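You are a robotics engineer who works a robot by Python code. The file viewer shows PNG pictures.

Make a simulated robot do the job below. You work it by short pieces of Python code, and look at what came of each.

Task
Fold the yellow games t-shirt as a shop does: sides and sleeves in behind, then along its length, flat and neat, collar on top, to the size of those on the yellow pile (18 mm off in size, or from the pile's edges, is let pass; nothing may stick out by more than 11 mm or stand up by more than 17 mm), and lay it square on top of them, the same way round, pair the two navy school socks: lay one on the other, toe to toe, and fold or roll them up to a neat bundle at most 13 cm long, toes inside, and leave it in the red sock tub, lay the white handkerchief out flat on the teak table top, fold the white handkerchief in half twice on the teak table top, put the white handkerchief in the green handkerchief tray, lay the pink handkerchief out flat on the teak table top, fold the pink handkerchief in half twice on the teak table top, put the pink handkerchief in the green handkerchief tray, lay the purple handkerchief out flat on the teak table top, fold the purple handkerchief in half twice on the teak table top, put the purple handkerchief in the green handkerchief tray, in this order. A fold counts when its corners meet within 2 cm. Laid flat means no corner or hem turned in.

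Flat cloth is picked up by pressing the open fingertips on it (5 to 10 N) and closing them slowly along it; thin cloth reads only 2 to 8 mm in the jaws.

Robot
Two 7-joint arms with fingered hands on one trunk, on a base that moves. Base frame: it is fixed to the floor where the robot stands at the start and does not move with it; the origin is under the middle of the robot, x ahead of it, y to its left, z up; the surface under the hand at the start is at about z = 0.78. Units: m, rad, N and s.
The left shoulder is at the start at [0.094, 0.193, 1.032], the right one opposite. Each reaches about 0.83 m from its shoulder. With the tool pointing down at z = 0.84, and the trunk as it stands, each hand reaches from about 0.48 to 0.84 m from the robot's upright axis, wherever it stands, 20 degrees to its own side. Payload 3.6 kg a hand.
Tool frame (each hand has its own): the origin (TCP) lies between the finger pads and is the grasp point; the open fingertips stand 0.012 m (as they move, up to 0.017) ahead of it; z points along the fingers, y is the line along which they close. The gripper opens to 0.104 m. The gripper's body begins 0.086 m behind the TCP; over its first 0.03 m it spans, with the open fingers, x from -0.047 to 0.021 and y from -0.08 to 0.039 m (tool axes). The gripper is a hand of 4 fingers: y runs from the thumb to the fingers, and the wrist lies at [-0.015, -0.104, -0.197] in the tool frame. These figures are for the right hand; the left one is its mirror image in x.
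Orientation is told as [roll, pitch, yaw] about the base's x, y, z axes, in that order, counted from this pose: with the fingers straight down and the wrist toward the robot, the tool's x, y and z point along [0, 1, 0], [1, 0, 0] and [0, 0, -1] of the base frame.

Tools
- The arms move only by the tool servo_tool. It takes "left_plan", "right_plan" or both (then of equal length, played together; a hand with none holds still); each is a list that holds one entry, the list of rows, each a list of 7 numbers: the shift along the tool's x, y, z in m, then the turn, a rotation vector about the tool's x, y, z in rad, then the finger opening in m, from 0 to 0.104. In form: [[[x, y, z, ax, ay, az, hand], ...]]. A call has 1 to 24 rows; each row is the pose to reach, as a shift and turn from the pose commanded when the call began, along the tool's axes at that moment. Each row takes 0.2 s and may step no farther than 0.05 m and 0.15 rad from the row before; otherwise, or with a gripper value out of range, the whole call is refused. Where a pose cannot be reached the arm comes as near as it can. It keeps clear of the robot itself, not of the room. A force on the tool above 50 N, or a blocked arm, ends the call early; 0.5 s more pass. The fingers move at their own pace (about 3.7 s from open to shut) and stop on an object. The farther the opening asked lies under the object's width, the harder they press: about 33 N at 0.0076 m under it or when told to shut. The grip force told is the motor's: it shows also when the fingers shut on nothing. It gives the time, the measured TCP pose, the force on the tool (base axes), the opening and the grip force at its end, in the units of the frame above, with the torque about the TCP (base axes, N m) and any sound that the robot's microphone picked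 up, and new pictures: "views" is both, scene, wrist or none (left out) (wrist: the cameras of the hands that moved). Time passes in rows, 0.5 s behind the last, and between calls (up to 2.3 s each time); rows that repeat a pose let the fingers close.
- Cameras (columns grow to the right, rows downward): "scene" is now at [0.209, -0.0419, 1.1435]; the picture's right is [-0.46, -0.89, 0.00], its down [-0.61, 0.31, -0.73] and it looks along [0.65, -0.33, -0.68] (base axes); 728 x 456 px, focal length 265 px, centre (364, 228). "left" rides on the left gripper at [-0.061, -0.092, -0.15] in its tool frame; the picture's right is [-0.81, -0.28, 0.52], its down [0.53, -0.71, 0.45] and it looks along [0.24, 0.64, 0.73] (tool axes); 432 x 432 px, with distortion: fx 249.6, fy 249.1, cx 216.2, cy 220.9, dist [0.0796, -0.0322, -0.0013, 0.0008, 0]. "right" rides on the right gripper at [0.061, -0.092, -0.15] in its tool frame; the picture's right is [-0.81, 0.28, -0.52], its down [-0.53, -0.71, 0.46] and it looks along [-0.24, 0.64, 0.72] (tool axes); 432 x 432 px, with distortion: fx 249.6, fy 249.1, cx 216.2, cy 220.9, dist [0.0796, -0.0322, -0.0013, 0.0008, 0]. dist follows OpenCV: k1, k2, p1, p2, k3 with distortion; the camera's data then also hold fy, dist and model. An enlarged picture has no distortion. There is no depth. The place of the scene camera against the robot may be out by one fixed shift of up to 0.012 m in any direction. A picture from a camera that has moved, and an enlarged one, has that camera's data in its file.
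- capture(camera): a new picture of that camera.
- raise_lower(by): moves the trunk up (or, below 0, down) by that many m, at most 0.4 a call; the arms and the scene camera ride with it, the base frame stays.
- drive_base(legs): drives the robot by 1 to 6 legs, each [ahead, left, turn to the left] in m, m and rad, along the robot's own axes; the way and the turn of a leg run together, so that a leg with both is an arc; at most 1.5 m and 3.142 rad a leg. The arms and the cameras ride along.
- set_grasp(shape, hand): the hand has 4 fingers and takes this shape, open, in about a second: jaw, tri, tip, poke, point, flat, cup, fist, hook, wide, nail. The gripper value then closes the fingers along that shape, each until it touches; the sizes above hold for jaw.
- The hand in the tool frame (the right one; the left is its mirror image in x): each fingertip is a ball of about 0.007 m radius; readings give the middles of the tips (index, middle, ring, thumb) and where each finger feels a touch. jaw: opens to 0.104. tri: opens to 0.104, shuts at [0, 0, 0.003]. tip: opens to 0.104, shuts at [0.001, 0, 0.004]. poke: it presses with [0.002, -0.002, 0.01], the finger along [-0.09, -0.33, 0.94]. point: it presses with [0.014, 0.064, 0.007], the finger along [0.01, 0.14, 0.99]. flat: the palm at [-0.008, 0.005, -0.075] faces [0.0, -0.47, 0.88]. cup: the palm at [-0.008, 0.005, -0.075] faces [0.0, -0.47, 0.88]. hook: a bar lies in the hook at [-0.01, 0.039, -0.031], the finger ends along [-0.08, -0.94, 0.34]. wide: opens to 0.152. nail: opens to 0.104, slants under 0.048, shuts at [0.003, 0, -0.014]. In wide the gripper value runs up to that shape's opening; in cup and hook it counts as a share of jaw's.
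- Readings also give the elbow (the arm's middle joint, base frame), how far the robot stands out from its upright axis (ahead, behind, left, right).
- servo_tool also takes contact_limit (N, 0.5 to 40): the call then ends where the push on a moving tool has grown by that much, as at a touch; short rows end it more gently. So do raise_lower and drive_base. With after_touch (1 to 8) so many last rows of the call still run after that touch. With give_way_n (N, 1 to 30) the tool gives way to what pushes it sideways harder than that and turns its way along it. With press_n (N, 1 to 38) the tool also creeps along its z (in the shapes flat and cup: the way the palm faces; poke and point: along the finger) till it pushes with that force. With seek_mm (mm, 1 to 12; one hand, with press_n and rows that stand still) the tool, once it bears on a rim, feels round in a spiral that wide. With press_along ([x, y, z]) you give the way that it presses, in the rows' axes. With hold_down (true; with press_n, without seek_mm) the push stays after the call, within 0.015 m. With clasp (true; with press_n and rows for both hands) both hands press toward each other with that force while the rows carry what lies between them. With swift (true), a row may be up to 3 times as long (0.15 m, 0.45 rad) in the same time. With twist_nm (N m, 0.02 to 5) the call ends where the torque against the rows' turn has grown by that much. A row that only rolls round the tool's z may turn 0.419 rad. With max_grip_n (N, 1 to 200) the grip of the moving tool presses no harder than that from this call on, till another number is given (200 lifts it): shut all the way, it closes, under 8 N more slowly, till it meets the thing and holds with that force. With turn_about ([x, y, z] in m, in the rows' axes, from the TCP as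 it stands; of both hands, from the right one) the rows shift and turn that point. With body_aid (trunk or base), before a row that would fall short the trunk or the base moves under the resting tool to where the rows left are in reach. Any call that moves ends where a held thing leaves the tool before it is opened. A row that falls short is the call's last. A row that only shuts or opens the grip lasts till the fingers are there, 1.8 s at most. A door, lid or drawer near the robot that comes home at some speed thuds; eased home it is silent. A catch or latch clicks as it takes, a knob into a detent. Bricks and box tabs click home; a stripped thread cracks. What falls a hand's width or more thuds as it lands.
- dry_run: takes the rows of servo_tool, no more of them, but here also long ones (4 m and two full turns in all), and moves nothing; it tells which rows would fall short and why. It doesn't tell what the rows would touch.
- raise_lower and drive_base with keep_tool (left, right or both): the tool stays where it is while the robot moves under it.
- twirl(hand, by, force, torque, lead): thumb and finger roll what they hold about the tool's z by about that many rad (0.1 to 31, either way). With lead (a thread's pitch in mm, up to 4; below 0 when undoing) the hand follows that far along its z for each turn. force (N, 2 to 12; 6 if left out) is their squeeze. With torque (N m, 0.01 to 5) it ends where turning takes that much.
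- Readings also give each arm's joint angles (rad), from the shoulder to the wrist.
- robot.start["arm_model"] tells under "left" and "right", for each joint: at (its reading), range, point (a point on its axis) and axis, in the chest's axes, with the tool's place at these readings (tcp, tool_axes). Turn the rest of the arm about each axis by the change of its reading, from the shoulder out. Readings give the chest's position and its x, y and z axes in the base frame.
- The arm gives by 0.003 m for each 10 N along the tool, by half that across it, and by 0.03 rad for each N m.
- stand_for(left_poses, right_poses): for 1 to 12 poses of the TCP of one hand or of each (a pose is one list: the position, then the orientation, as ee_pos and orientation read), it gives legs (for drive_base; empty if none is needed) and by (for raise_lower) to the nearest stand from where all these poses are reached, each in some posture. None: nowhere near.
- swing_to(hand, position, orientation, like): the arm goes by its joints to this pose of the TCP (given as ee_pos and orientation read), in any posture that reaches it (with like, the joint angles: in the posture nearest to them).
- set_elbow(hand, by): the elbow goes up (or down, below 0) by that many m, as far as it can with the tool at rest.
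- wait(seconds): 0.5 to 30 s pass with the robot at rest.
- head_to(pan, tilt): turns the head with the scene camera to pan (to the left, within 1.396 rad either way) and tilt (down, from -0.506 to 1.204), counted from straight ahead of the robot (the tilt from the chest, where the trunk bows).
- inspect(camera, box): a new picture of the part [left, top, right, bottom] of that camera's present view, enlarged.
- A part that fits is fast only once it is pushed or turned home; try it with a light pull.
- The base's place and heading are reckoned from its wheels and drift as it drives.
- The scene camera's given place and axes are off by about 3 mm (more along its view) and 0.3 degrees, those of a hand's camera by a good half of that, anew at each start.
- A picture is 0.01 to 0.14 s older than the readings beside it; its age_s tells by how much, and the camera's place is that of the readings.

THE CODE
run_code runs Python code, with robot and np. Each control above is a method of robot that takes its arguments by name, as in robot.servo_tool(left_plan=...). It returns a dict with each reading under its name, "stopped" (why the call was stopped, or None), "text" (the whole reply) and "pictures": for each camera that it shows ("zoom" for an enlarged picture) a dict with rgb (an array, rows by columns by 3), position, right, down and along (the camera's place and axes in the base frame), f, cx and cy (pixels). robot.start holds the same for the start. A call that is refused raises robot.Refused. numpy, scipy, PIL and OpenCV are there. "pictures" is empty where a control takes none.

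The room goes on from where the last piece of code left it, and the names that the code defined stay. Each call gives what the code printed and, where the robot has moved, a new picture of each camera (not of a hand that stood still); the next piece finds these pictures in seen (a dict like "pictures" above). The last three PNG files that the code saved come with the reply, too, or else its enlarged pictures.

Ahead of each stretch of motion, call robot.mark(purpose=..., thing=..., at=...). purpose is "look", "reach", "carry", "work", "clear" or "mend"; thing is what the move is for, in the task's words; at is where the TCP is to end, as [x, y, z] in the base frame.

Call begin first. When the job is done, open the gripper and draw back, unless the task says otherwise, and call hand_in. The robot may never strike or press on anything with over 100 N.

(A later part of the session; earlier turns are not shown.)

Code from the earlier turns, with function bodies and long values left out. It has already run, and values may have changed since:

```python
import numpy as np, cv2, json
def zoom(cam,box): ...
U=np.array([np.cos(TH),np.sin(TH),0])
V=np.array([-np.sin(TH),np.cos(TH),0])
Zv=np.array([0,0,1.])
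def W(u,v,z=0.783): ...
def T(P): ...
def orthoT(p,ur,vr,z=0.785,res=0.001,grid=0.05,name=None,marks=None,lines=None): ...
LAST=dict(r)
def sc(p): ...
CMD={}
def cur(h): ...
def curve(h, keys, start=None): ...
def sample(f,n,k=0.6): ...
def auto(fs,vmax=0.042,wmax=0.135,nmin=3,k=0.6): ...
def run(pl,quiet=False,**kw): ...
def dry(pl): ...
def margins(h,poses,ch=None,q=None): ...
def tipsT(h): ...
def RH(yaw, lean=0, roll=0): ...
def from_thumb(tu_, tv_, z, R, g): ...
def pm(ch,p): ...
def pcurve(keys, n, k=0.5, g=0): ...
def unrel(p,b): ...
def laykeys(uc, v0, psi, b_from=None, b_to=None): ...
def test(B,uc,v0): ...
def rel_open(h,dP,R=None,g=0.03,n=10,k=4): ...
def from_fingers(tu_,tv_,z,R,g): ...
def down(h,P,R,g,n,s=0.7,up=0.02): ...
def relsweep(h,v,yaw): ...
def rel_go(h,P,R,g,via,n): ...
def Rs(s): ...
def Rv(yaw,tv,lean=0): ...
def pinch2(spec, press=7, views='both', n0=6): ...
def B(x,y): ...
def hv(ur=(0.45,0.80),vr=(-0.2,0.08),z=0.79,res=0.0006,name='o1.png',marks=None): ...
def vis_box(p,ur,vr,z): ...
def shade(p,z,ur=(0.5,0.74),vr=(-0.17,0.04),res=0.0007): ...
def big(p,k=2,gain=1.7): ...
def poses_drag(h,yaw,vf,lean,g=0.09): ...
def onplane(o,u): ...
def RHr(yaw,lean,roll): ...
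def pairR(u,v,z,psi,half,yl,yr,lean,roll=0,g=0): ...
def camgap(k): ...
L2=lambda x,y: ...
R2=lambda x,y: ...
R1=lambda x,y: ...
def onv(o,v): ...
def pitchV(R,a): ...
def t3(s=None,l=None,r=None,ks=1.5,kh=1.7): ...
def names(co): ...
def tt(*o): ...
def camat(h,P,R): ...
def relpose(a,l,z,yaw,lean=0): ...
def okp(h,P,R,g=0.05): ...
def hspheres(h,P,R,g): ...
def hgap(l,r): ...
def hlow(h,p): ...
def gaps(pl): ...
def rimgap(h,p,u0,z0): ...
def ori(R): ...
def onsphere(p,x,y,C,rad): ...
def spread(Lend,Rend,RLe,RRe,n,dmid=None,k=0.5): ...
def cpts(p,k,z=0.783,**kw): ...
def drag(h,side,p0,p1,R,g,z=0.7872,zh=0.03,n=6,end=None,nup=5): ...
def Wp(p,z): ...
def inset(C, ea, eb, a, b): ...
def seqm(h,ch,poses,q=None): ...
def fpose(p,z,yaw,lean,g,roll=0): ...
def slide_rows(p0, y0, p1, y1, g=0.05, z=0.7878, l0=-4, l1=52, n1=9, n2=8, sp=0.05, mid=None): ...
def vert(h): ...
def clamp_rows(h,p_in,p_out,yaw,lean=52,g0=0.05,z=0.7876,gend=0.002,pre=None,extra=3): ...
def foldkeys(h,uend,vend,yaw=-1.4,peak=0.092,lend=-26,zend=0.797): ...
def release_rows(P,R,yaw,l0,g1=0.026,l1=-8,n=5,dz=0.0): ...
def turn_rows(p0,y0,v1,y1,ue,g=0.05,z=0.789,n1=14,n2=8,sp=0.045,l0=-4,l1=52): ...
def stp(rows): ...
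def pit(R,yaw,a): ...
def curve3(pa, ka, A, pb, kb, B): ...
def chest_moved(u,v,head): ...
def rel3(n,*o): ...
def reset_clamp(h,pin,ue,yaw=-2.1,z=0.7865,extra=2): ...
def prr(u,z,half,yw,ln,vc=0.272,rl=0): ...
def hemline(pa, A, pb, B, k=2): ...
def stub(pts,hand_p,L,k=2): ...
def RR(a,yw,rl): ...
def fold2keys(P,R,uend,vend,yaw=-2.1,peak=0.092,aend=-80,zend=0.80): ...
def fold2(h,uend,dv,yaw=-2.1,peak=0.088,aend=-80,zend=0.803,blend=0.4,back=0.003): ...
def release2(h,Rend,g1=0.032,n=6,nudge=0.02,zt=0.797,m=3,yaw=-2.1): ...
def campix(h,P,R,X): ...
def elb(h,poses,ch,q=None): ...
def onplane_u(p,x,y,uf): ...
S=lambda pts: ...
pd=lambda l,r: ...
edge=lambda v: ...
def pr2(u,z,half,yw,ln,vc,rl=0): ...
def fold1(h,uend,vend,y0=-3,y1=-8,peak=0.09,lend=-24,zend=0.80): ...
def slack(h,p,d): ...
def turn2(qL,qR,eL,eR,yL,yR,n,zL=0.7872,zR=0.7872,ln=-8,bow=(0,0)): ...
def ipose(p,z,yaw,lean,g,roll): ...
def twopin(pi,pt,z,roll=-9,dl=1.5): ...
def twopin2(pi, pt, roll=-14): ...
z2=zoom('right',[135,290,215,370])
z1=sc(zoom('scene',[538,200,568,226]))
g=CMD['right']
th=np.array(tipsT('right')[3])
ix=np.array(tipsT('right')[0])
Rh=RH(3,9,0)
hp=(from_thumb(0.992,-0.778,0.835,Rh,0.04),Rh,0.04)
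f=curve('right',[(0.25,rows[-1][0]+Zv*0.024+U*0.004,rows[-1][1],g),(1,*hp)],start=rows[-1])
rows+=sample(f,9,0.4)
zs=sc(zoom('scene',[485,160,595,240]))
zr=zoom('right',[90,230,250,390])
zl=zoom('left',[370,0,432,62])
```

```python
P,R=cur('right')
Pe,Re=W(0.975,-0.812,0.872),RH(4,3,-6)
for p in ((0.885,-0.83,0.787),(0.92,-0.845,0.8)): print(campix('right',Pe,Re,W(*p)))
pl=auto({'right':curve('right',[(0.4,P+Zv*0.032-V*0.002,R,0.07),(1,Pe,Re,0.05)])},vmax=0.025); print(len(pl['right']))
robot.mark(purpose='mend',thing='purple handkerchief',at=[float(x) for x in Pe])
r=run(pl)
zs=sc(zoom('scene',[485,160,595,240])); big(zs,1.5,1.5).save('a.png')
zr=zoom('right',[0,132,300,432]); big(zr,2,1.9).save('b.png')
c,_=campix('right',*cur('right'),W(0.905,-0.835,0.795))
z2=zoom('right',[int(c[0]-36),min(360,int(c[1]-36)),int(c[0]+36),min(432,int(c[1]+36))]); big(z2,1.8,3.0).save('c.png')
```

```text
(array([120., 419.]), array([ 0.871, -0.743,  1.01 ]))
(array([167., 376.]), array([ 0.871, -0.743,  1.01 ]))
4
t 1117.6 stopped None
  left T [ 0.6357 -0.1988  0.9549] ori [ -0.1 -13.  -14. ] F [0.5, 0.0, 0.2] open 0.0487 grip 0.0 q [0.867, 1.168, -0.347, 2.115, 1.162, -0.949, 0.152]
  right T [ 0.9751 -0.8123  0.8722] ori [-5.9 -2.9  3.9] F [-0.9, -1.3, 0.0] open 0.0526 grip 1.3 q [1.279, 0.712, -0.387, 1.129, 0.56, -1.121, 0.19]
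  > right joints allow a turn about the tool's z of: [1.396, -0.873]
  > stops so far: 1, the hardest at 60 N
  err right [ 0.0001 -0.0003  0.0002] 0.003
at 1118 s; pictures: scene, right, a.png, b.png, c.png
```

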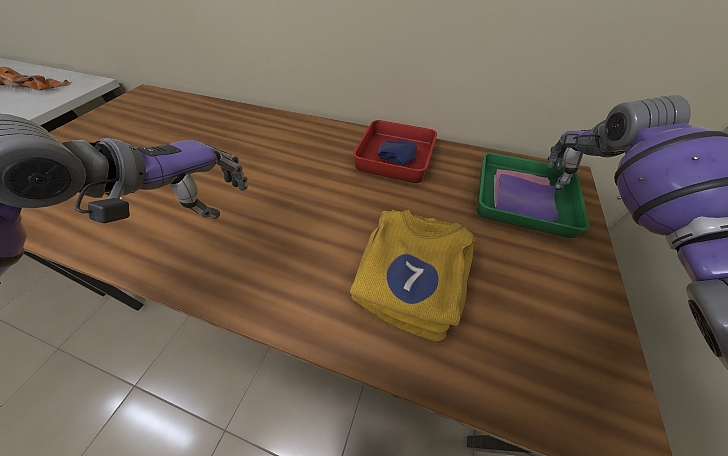

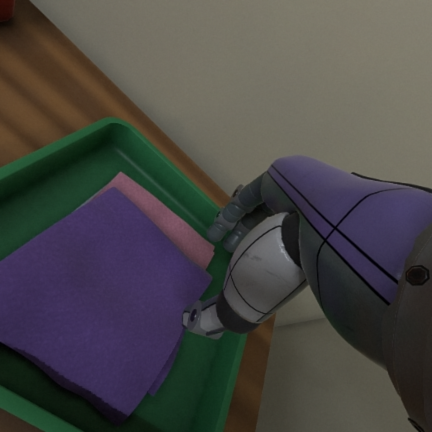

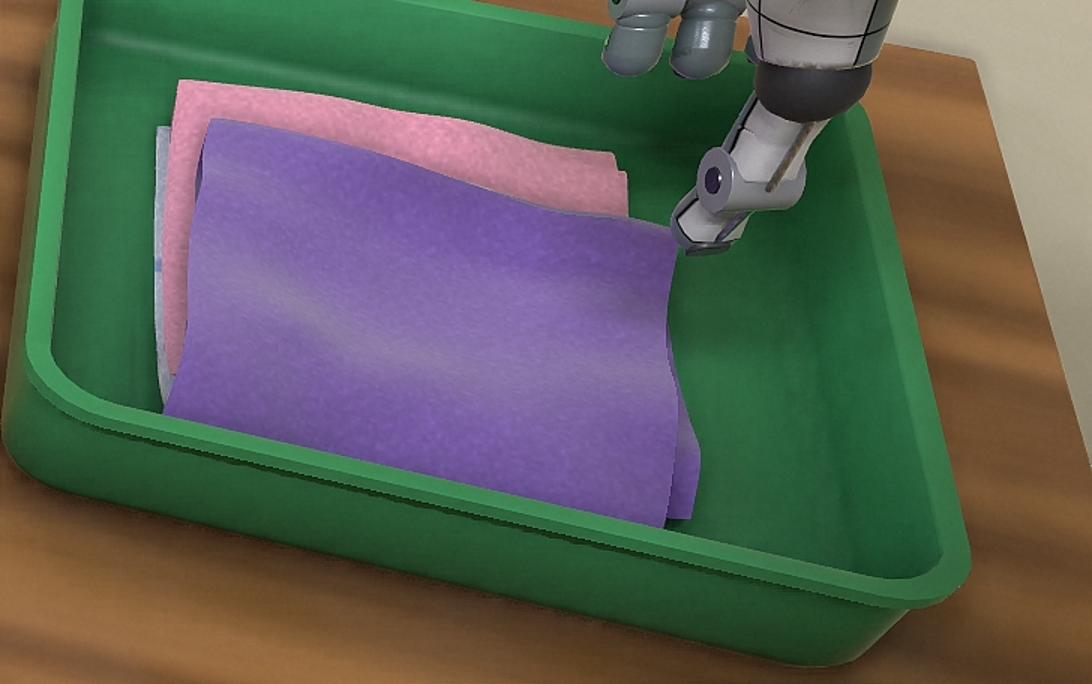

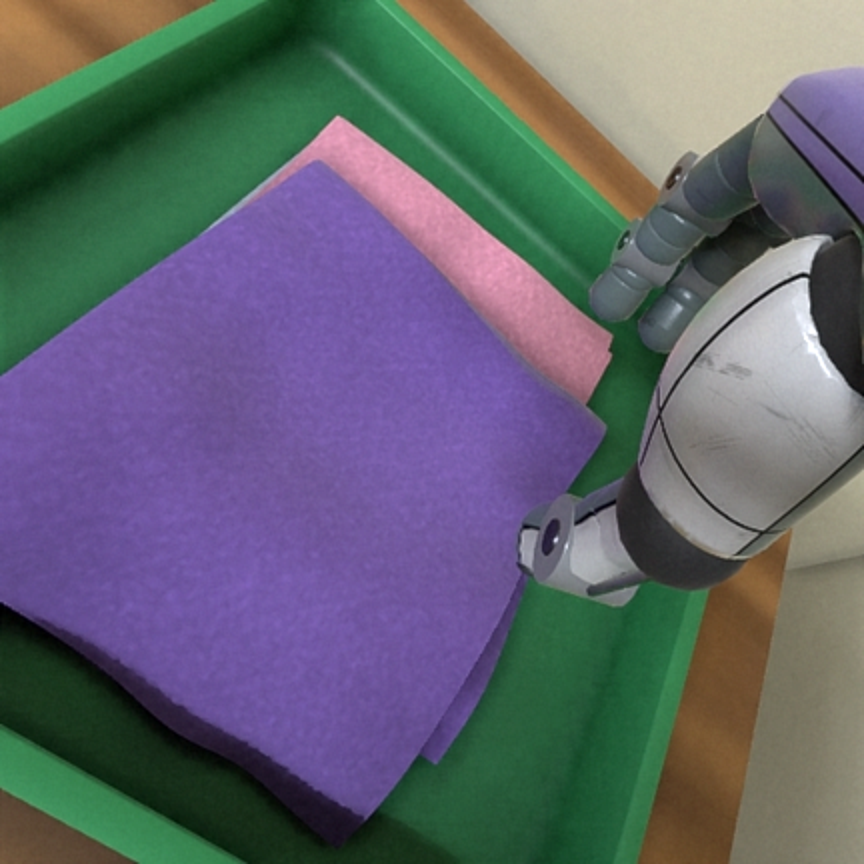

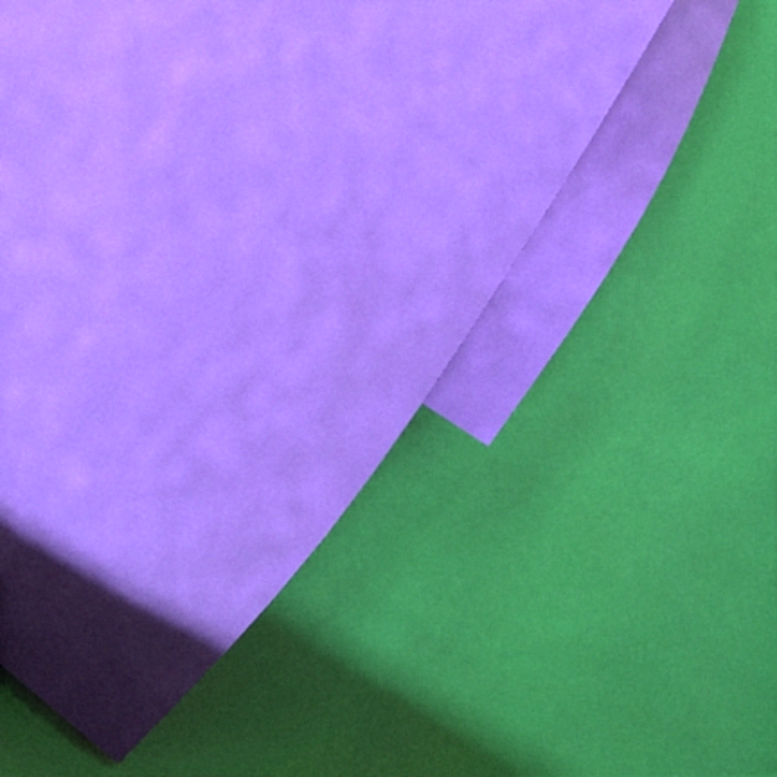

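```python
print('under',tt((zs,691/1.5,519/1.5),(z2,489/1.8,444/1.8))); cpts(z2,1.8,z=0.786,upper=(121,762))
print('creaseL',tt((zs,210/1.5,119/1.5),(zr,316/2,160/2)),'pinkFR',tt((zs,611/1.5,153/1.5),(zr,611/2,336/2)),'pinkFL',tt((zs,178/1.5,80/1.5),(zr,337/2,116/2)))
cpts(zr,2,z=0.813,c1=(430,262),c2=(480,320),c3=(540,372),c4=(606,428))
orthoT(zr,(0.85,1.12),(-0.92,-0.68),z=0.81,res=0.0004,grid=0.01,name='o1.png')
```

```text
under (array([ 0.9068, -0.8421,  0.7989]), np.float64(0.0013))
{'upper': [0.8846, -0.8309]}
creaseL (array([ 1.0283, -0.716 ,  0.8118]), np.float64(0.0012)) pinkFR (array([ 1.0467, -0.8342,  0.8121]), np.float64(0.0001)) pinkFL (array([ 1.0545, -0.7095,  0.805 ]), np.float64(0.0014))
{'c1': [1.0218, -0.7638], 'c2': [1.0156, -0.7878], 'c3': [1.0135, -0.8145], 'c4': [1.0115, -0.8452]}
at 1118 s; pictures: o1.png
```

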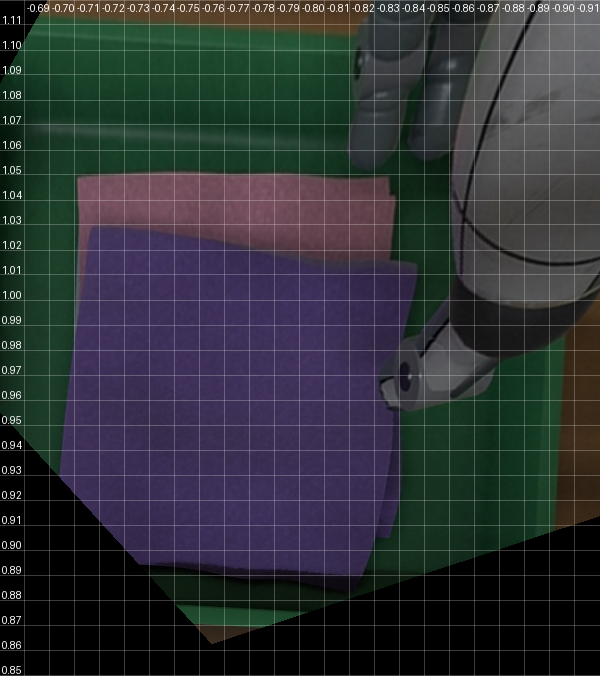

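```python
vt=-0.779; Rp=RH(-3,6,0); g0=0.029
pd=(from_thumb(0.989,vt,0.7995,Rp,g0),Rp,g0)
f=curve('right',[(0.55,pd[0]+Zv*0.04,Rp,g0+0.003),(0.82,pd[0]+Zv*0.014,Rp,g0),(1,*pd)])
rows=sample(f,10,0.5); print(stp(rows),margins('right',rows[::2]+rows[-1:]),T(pd[0]+Rp@np.array([0,0.0215,0.0035]))); r=dry({'right':rows})
if r['text'].startswith('every'):
    robot.mark(purpose='mend',thing='purple handkerchief',at=[float(x) for x in pd[0]])
    r=run({'right':rows}); print(np.round(tipsT('right'),4))
    zs=sc(zoom('scene',[485,160,595,240])); big(zs,1.5,1.5).save('a.png')
    zr=zoom('right',[110,170,290,350]); big(zr,1.8,2.0).save('b.png')
    zl=zoom('left',[355,0,432,77]); big(zl,1.6,1.9).save('c.png')
```

```text
(np.float64(0.012624129308050232), np.float64(0.03737544031766627)) [0.91, 0.95, 0.86, 0.81, 0.75, 0.74] [ 1.03170583 -0.78123812  0.80399472]
every row is in reach
right fingertips at the last pose, as now bent (base frame): [[0.795, -1.027, 0.805], [0.791, -1.044, 0.805], [0.785, -1.06, 0.809], [0.73, -1.012, 0.799]]
t 1120.0 stopped None
  left T [ 0.6356 -0.1986  0.9547] ori [ -0.2 -13.  -14. ] F [0.4, -0.2, 0.0] open 0.0487 grip 0.1 q [0.867, 1.168, -0.347, 2.115, 1.162, -0.949, 0.152]
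  right T [ 1.0101 -0.78    0.8051] ori [-0.2 -6.1 -2.8] F [-1.1, -0.7, 0.6] open 0.0301 grip 0.0 q [1.342, 0.531, -0.394, 0.777, 0.45, -0.836, 0.272]
  > right joints allow a turn about the tool's z of: [0.873, -0.349]
  > stops so far: 1, the hardest at 60 N
  err right [ 0.0001  0.0001 -0.0001] 0.006
[[ 1.0325 -0.775   0.8036]
 [ 1.031  -0.7921  0.8043]
 [ 1.0318 -0.8085  0.8076]
 [ 0.9886 -0.7787  0.8002]]
at 1120 s; pictures: scene, right, a.png, b.png, c.png
```

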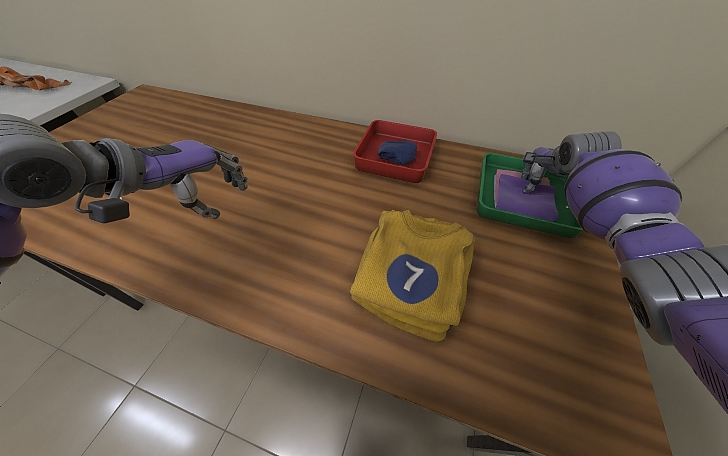

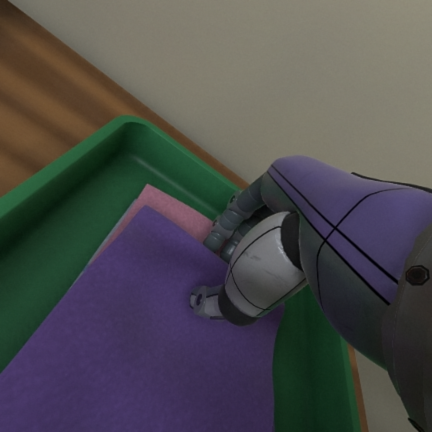

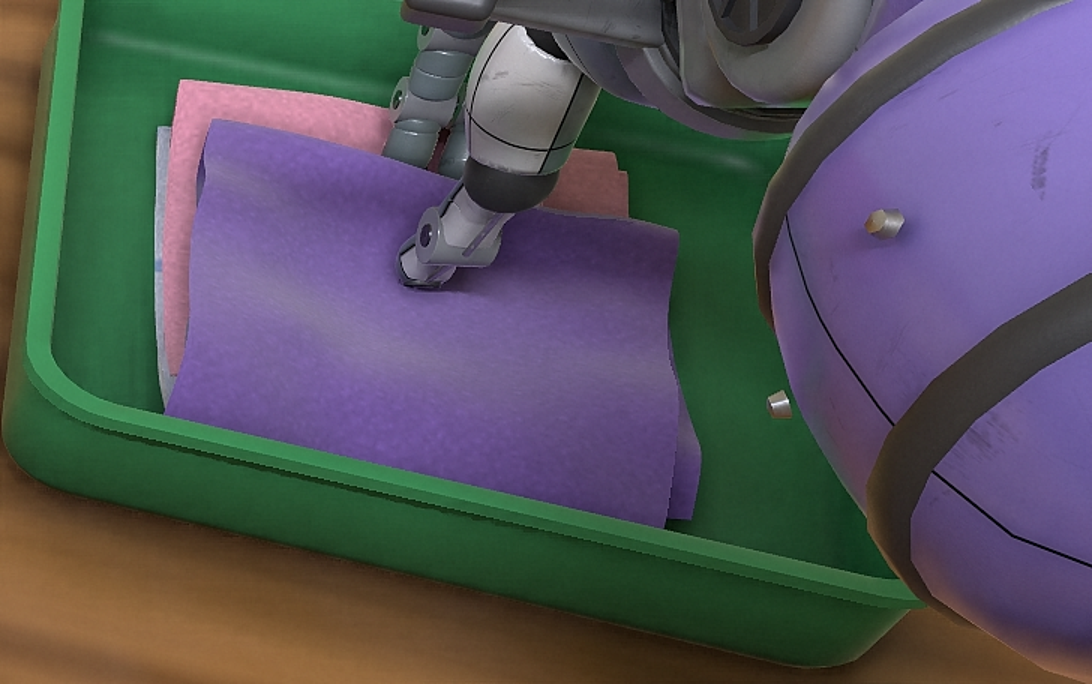

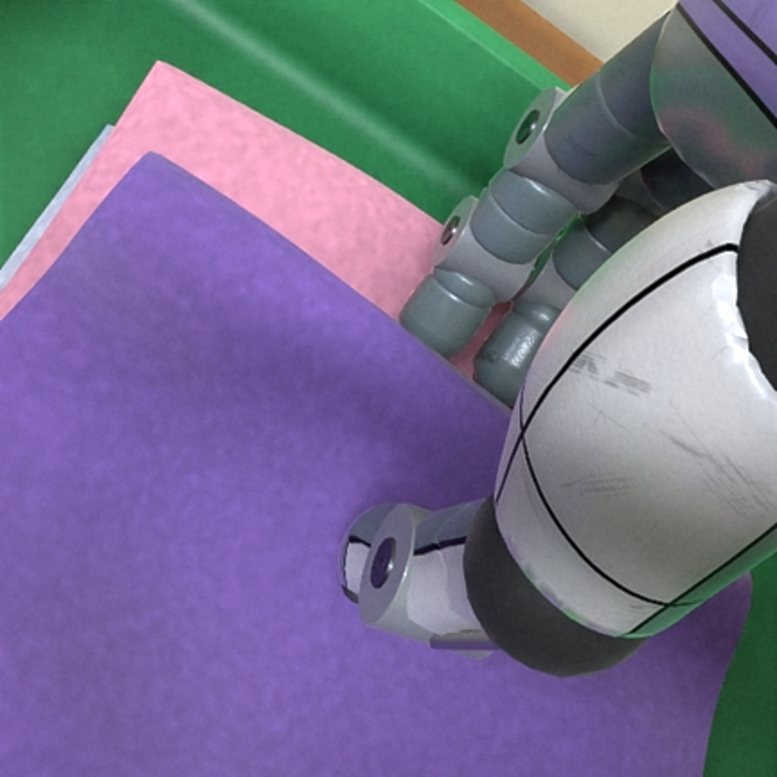

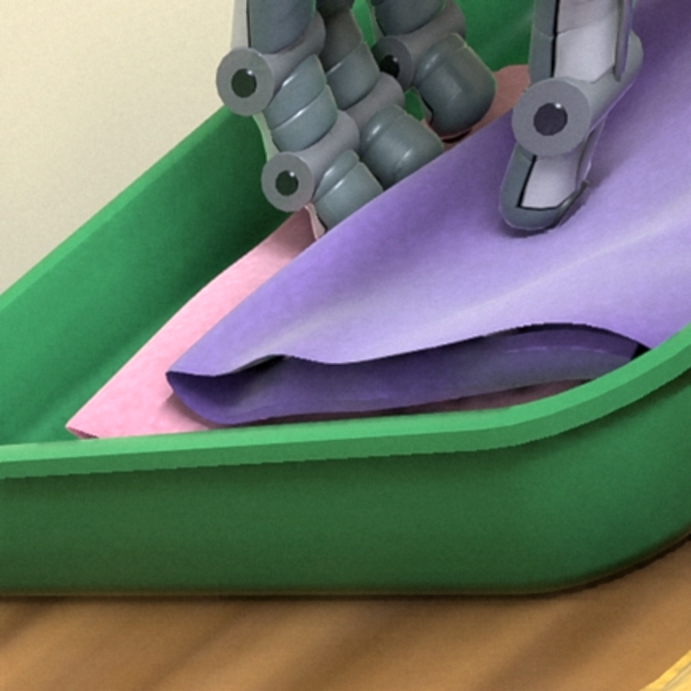

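```python
rows=[]
for i,g in enumerate((0.0238,0.0183,0.0128,0.0073,0.002,0.001,0.001,0.001)):
    Rr=RH(-3,6+0.8*min(i,5),0); zt=0.7995+0.0006*max(0,i-3)
    rows.append((from_thumb(0.989+0.0004*min(i,5),vt,zt,Rr,g),Rr,g if g>0.0125 else 0.0))
robot.mark(purpose='mend',thing='purple handkerchief',at=[float(x) for x in rows[-1][0]])
r=run({'right':rows},max_grip_n=10); print(np.round(tipsT('right'),4),LAST['right_fingertips'])
zs=sc(zoom('scene',[485,160,595,240])); big(zs,1.5,1.5).save('a.png')
zr=zoom('right',[110,170,290,350]); big(zr,1.8,2.0).save('b.png')
zl=zoom('left',[355,0,432,77]); big(zl,1.6,1.9).save('c.png')
```

```text
t 1122.3 stopped None
  left T [ 0.6356 -0.1986  0.9547] ori [ -0.2 -13.  -14. ] F [0.6, 0.0, 0.1] open 0.0487 grip 0.0 q [0.867, 1.168, -0.347, 2.115, 1.162, -0.949, 0.152]
  right T [ 0.9975 -0.7789  0.8073] ori [ 0.3 -9.5 -3.3] F [-0.9, -1.4, 1.7] open 0.0 grip 10.4 q [1.216, 0.578, -0.367, 0.977, 0.398, -0.846, 0.384]
  > right joints allow a turn about the tool's z of: [1.047, -0.698]
  > stops so far: 1, the hardest at 60 N
  err right [-0.0003  0.0004  0.0007] 0.011
[[ 1.0014 -0.772   0.8043]
 [ 1.0005 -0.7901  0.8026]
 [ 0.9947 -0.8061  0.8073]
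 [ 0.9895 -0.7776  0.801 ]] [[0.0071, 0.0029, 0.0036], [-0.011, 0.0028, 0.0052], [-0.0273, -0.0012, -0.0003], [0.0009, -0.009, 0.0049]]
at 1123 s; pictures: scene, right, a.png, b.png, c.png
```

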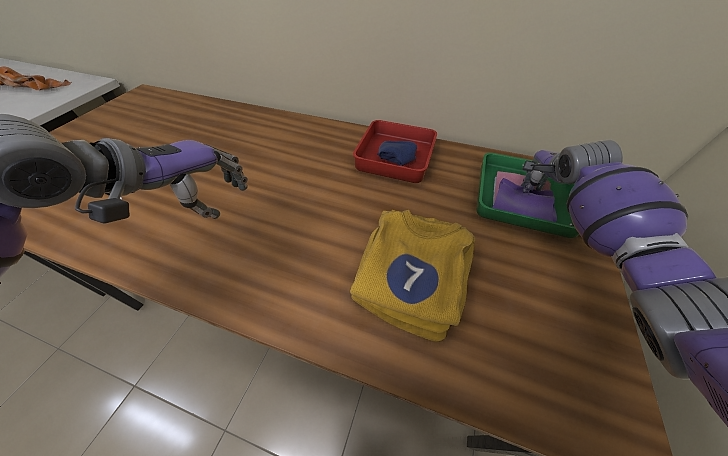

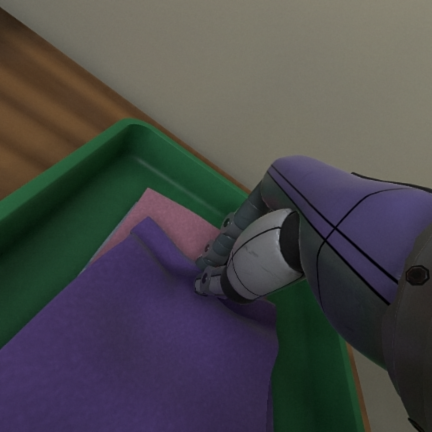

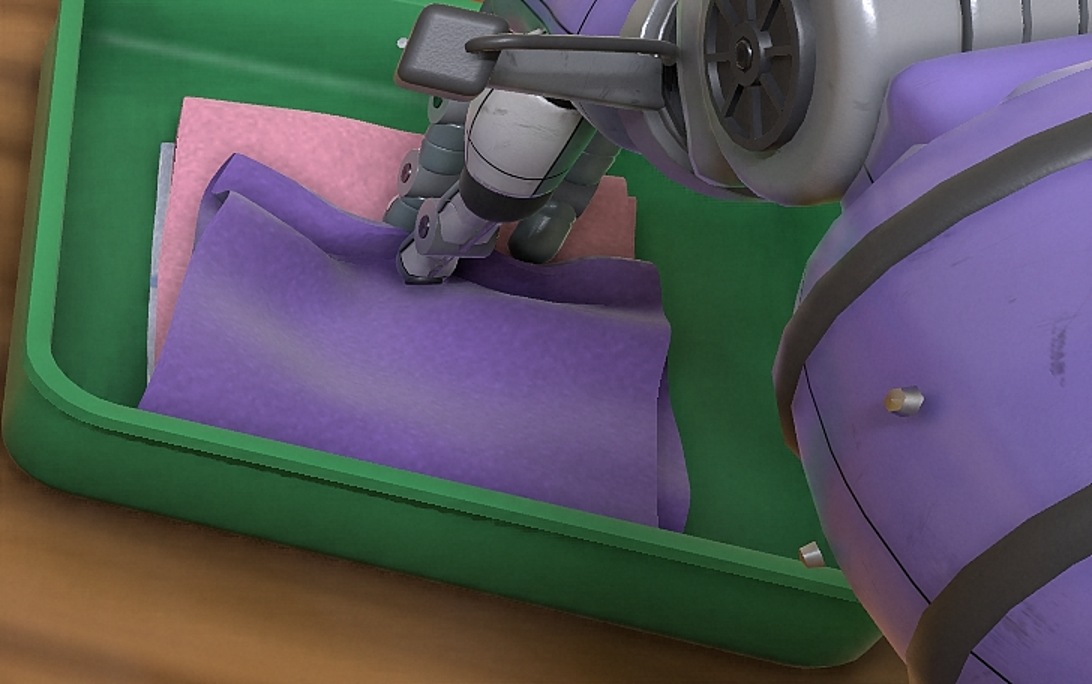

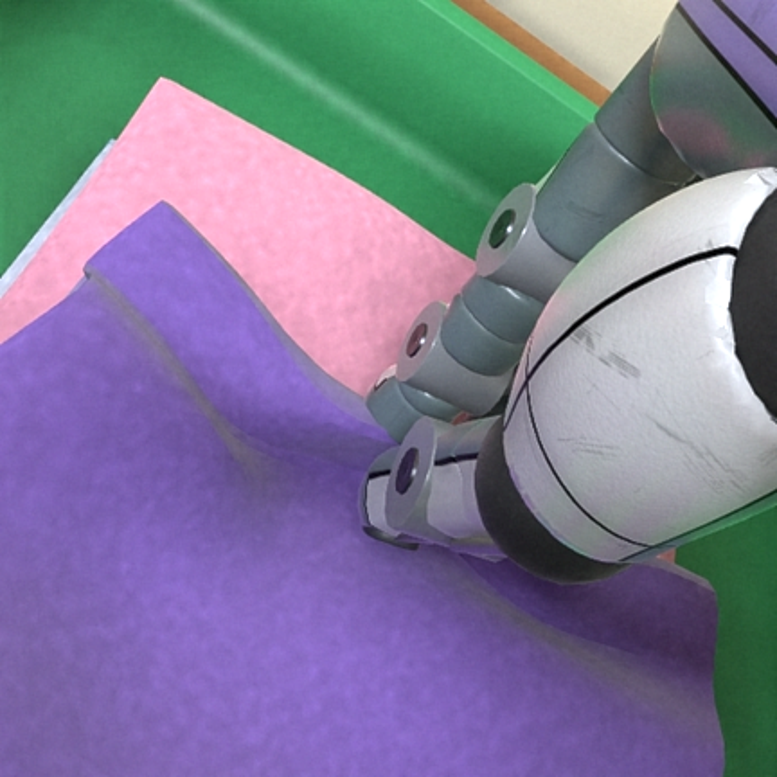

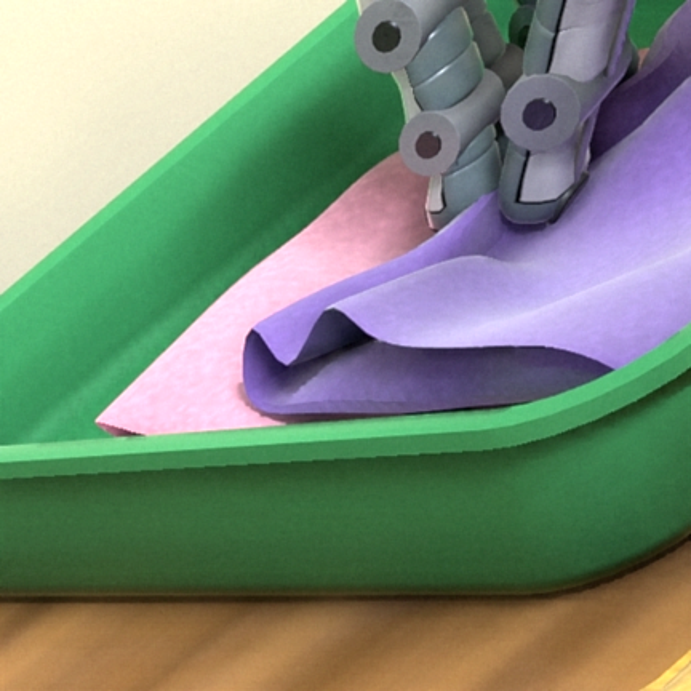

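```python
P,R=cur('right'); th=np.array(tipsT('right')[3])
rows=[]
for g,dz,du in ((0.0126,0.0,0),(0.0126,0.001,0),(0.018,0.003,0.001),(0.024,0.007,0.003),(0.03,0.014,0.004)):
    ge=g if len(rows) else 0.006
    rows.append((from_thumb(th[0]+du,th[1],th[2]+dz,R,ge),R,g))
Pe,Re=W(0.958,-0.815,0.885),RH(-3,-1,-5)
rows+=sample(curve('right',[(0.35,rows[-1][0]+Zv*0.028-U*0.008,R,0.034),(1,Pe,Re,0.04)],start=rows[-1]),7,0.4); print(stp(rows))
robot.mark(purpose='mend',thing='purple handkerchief',at=[float(x) for x in Pe])
r=run({'right':rows})
if r['stopped']:
    rows2=sample(curve('right',[(0.3,cur('right')[0]+Zv*0.02+U*0.012,R,0.028),(0.55,cur('right')[0]+Zv*0.045,R,0.034),(1,Pe,Re,0.04)]),9,0.4); print('second part'); r=run({'right':rows2})
zs=sc(zoom('scene',[485,160,595,240])); big(zs,1.5,1.5).save('a.png')
zr=zoom('right',[0,132,300,432]); big(zr,2,1.9).save('b.png')
c,_=campix('right',*cur('right'),W(0.895,-0.835,0.795))
z2=zoom('right',[int(c[0]-36),min(360,int(c[1]-36)),int(c[0]+36),min(432,int(c[1]+36))]); big(z2,1.8,3.0).save('c.png')
```

```text
(np.float64(0.018315373043463527), np.float64(0.05515360927016736))
t 1125.5 stopped None
  left T [ 0.6356 -0.1986  0.9546] ori [ -0.2 -13.  -14. ] F [0.5, 0.0, 0.0] open 0.0487 grip 0.1 q [0.866, 1.168, -0.347, 2.114, 1.162, -0.948, 0.152]
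  right T [ 0.9577 -0.8152  0.8841] ori [-5.   0.5 -2.9] F [-1.0, -1.1, -0.1] open 0.0382 grip 0.0 q [1.281, 0.723, -0.382, 1.199, 0.518, -1.267, 0.328]
  > right joints allow a turn about the tool's z of: [1.222, -0.873]
  > stops so far: 1, the hardest at 60 N
  err right [-0.0003 -0.0002 -0.0009] 0.009
at 1125 s; pictures: scene, right, a.png, b.png, c.png
```

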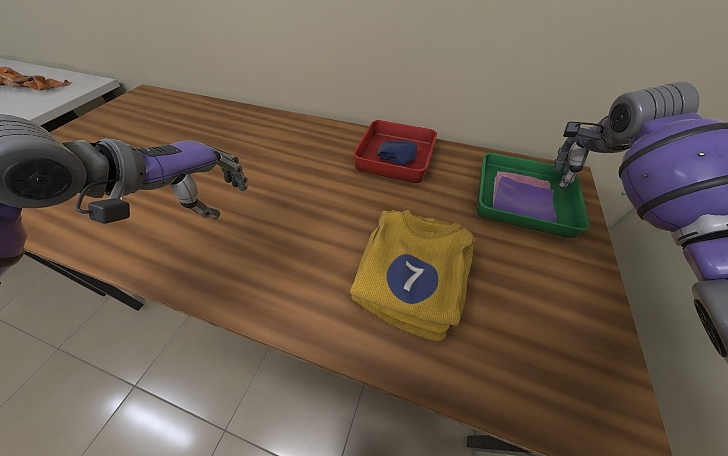

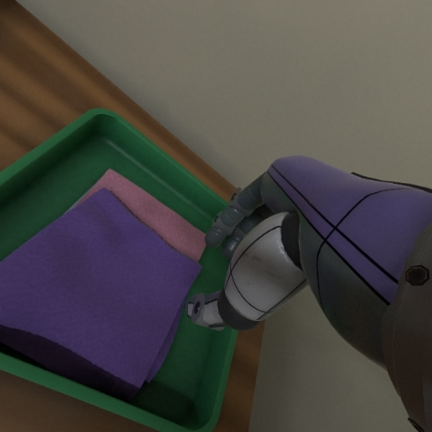

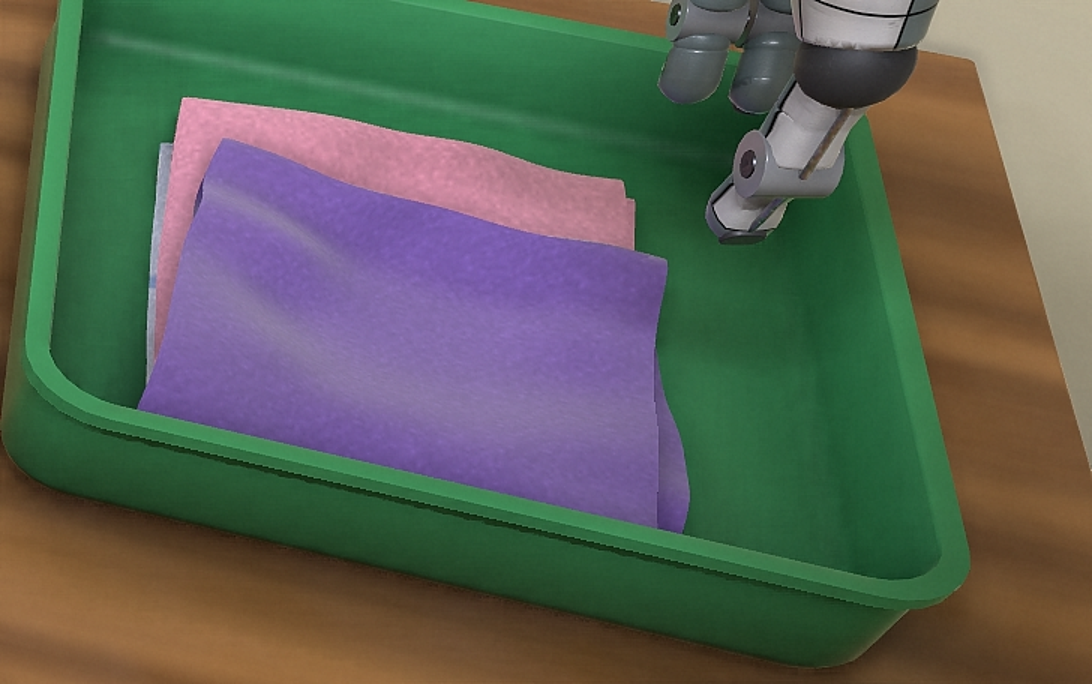

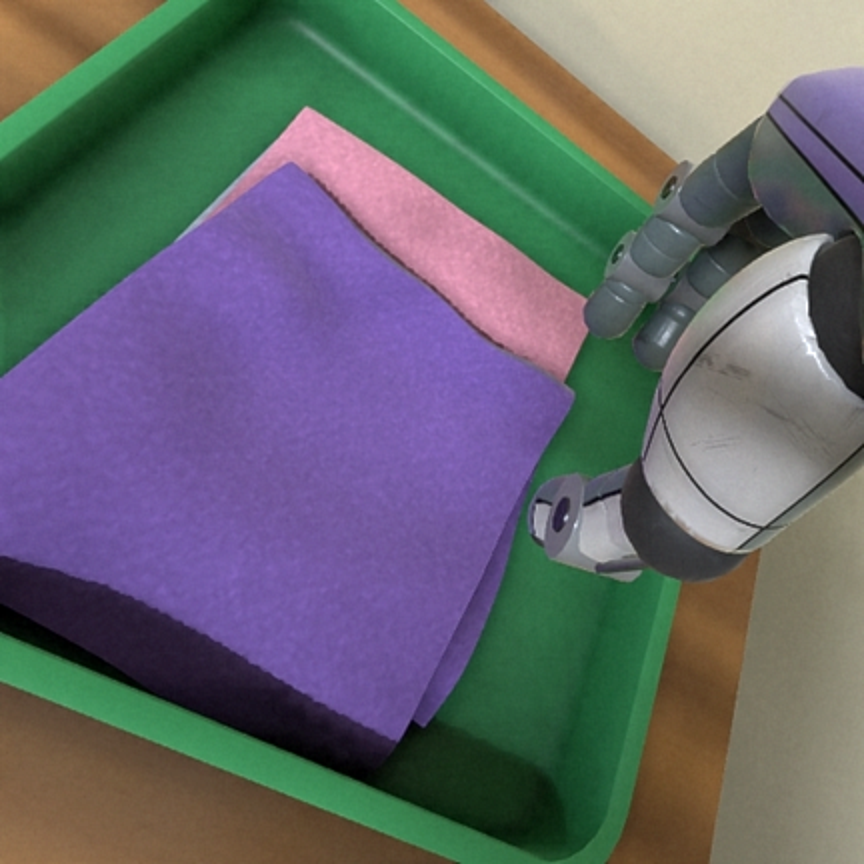

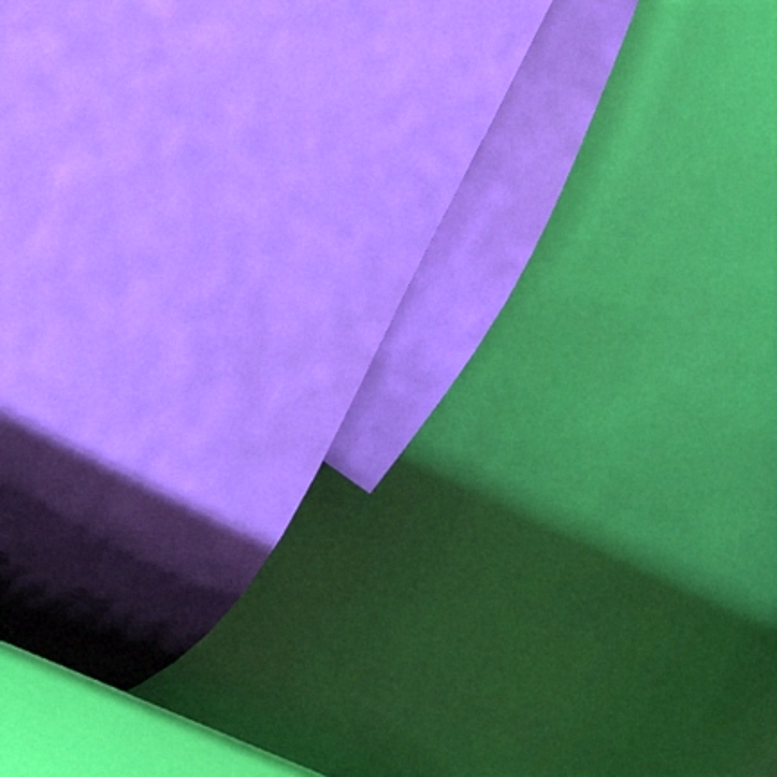

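```python
print(T(z2['position']))
for z in (0.786,0.792,0.798,0.804,0.822): cpts(z2,1.8,z=z,under=(370,493),junction=(323,462),upperAtRim=(128,691),shoulder=(262,565))
z3=zoom('right',[112,362,148,398]); a=np.asarray(z3['rgb']).astype(float); from PIL import Image
Image.fromarray(np.clip(255*(a/255*3.0)**0.5,0,255).astype('uint8')).resize((864,864),Image.BICUBIC).save('a.png')
z4=zoom('right',[0,290,110,400]); a=np.asarray(z4['rgb']).astype(float)
Image.fromarray(np.clip(255*(a/255*2.2)**0.55,0,255).astype('uint8')).resize((864,864),Image.BICUBIC).save('b.png')
zl=zoom('left',[365,0,432,67]); big(zl,1.6,1.9).save('c.png')
```

```text
[ 0.87171346 -0.73702924  1.0283    ]
{'under': [0.8911, -0.8394], 'junction': [0.8919, -0.8348], 'upperAtRim': [0.8746, -0.8264], 'shoulder': [0.8844, -0.8329]}
{'under': [0.8906, -0.8369], 'junction': [0.8914, -0.8323], 'upperAtRim': [0.8745, -0.8242], 'shoulder': [0.8841, -0.8306]}
{'under': [0.8901, -0.8344], 'junction': [0.8909, -0.8299], 'upperAtRim': [0.8745, -0.822], 'shoulder': [0.8838, -0.8282]}
{'under': [0.8897, -0.8318], 'junction': [0.8904, -0.8275], 'upperAtRim': [0.8744, -0.8198], 'shoulder': [0.8835, -0.8258]}
{'under': [0.8882, -0.8242], 'junction': [0.8889, -0.8202], 'upperAtRim': [0.8742, -0.8131], 'shoulder': [0.8825, -0.8187]}
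at 1125 s; pictures: a.png, b.png, c.png
```

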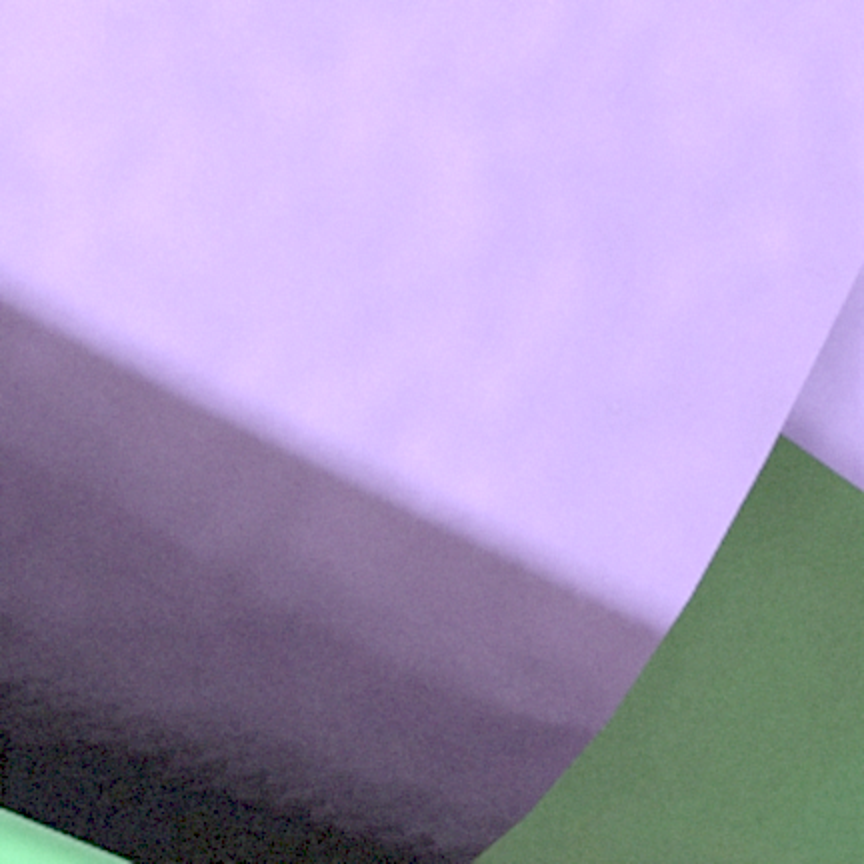

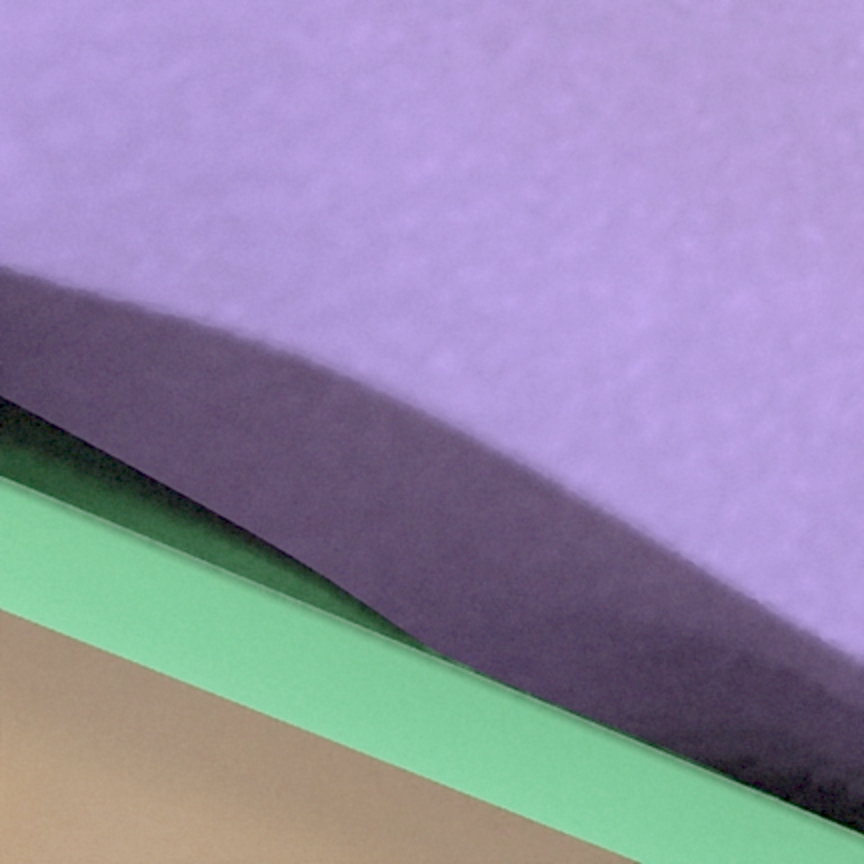

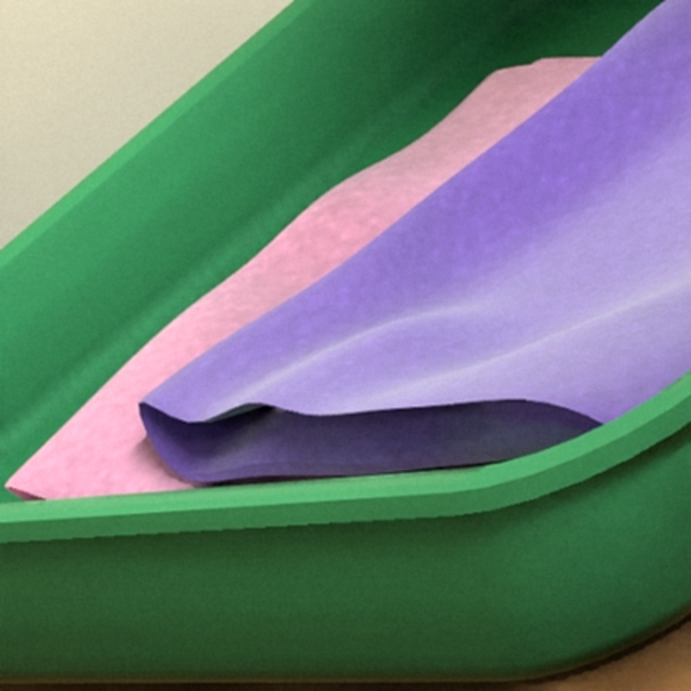

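```python
Rp=RH(2,15,0); g=0.04
t0=np.array([0.979,-0.789]); d=np.array([-0.0145,0.005])
tp_=lambda p,z:(from_thumb(p[0],p[1],z,Rp,g),Rp,g)
rows=sample(curve('right',[(0.6,*tp_(t0+[-0.004,-0.003],0.835)),(0.86,*tp_(t0,0.808)),(1,*tp_(t0,0.7968))]),9,0.5)
for k in (0.08,0.3,0.58,0.83,0.97,1): rows.append(tp_(t0+d*k,0.7963))
print(stp(rows),margins('right',rows[::3]),T(rows[8][0]+Rp@np.array([0,0.027,0.0035]))); r=dry({'right':rows})
if r['text'].startswith('every'):
    robot.mark(purpose='mend',thing='purple handkerchief',at=[float(x) for x in rows[-1][0]])
    r=run({'right':rows}); print(np.round(tipsT('right'),4))
    zs=sc(zoom('scene',[485,160,595,240])); big(zs,1.5,1.5).save('a.png')
    zr=zoom('right',[0,132,300,432]); big(zr,2,1.9).save('b.png')
    zl=zoom('left',[365,0,432,67]); big(zl,1.6,1.9).save('c.png')
```

```text
(np.float64(0.014036180127827976), np.float64(0.07119896919685656)) [0.8, 1.07, 0.99, 0.95, 1.04] [ 1.03112822 -0.78717964  0.81077623]
every row is in reach
right fingertips at the last pose, as now bent (base frame): [[0.77, -1.021, 0.81], [0.766, -1.038, 0.81], [0.761, -1.054, 0.814], [0.716, -1.015, 0.797]]
t 1128.9 stopped None
  left T [ 0.6355 -0.1986  0.9547] ori [ -0.2 -13.  -14. ] F [0.5, -0.1, 0.0] open 0.0487 grip 0.0 q [0.866, 1.168, -0.347, 2.115, 1.162, -0.948, 0.152]
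  right T [ 0.9904 -0.7834  0.8087] ori [ -0.3 -15.    2. ] F [0.2, -2.0, 3.0] open 0.0394 grip 0.1 q [1.105, 0.63, -0.335, 1.094, 0.442, -0.74, 0.321]
  > right joints allow a turn about the tool's z of: [1.396, -0.873]
  > stops so far: 1, the hardest at 60 N
  err right [ 0.0007 -0.0003  0.002 ] 0.005
[[ 1.017  -0.7769  0.8125]
 [ 1.0176 -0.7935  0.8119]
 [ 1.0173 -0.8102  0.8161]
 [ 0.9635 -0.7846  0.7988]]
at 1129 s; pictures: scene, right, a.png, b.png, c.png
```

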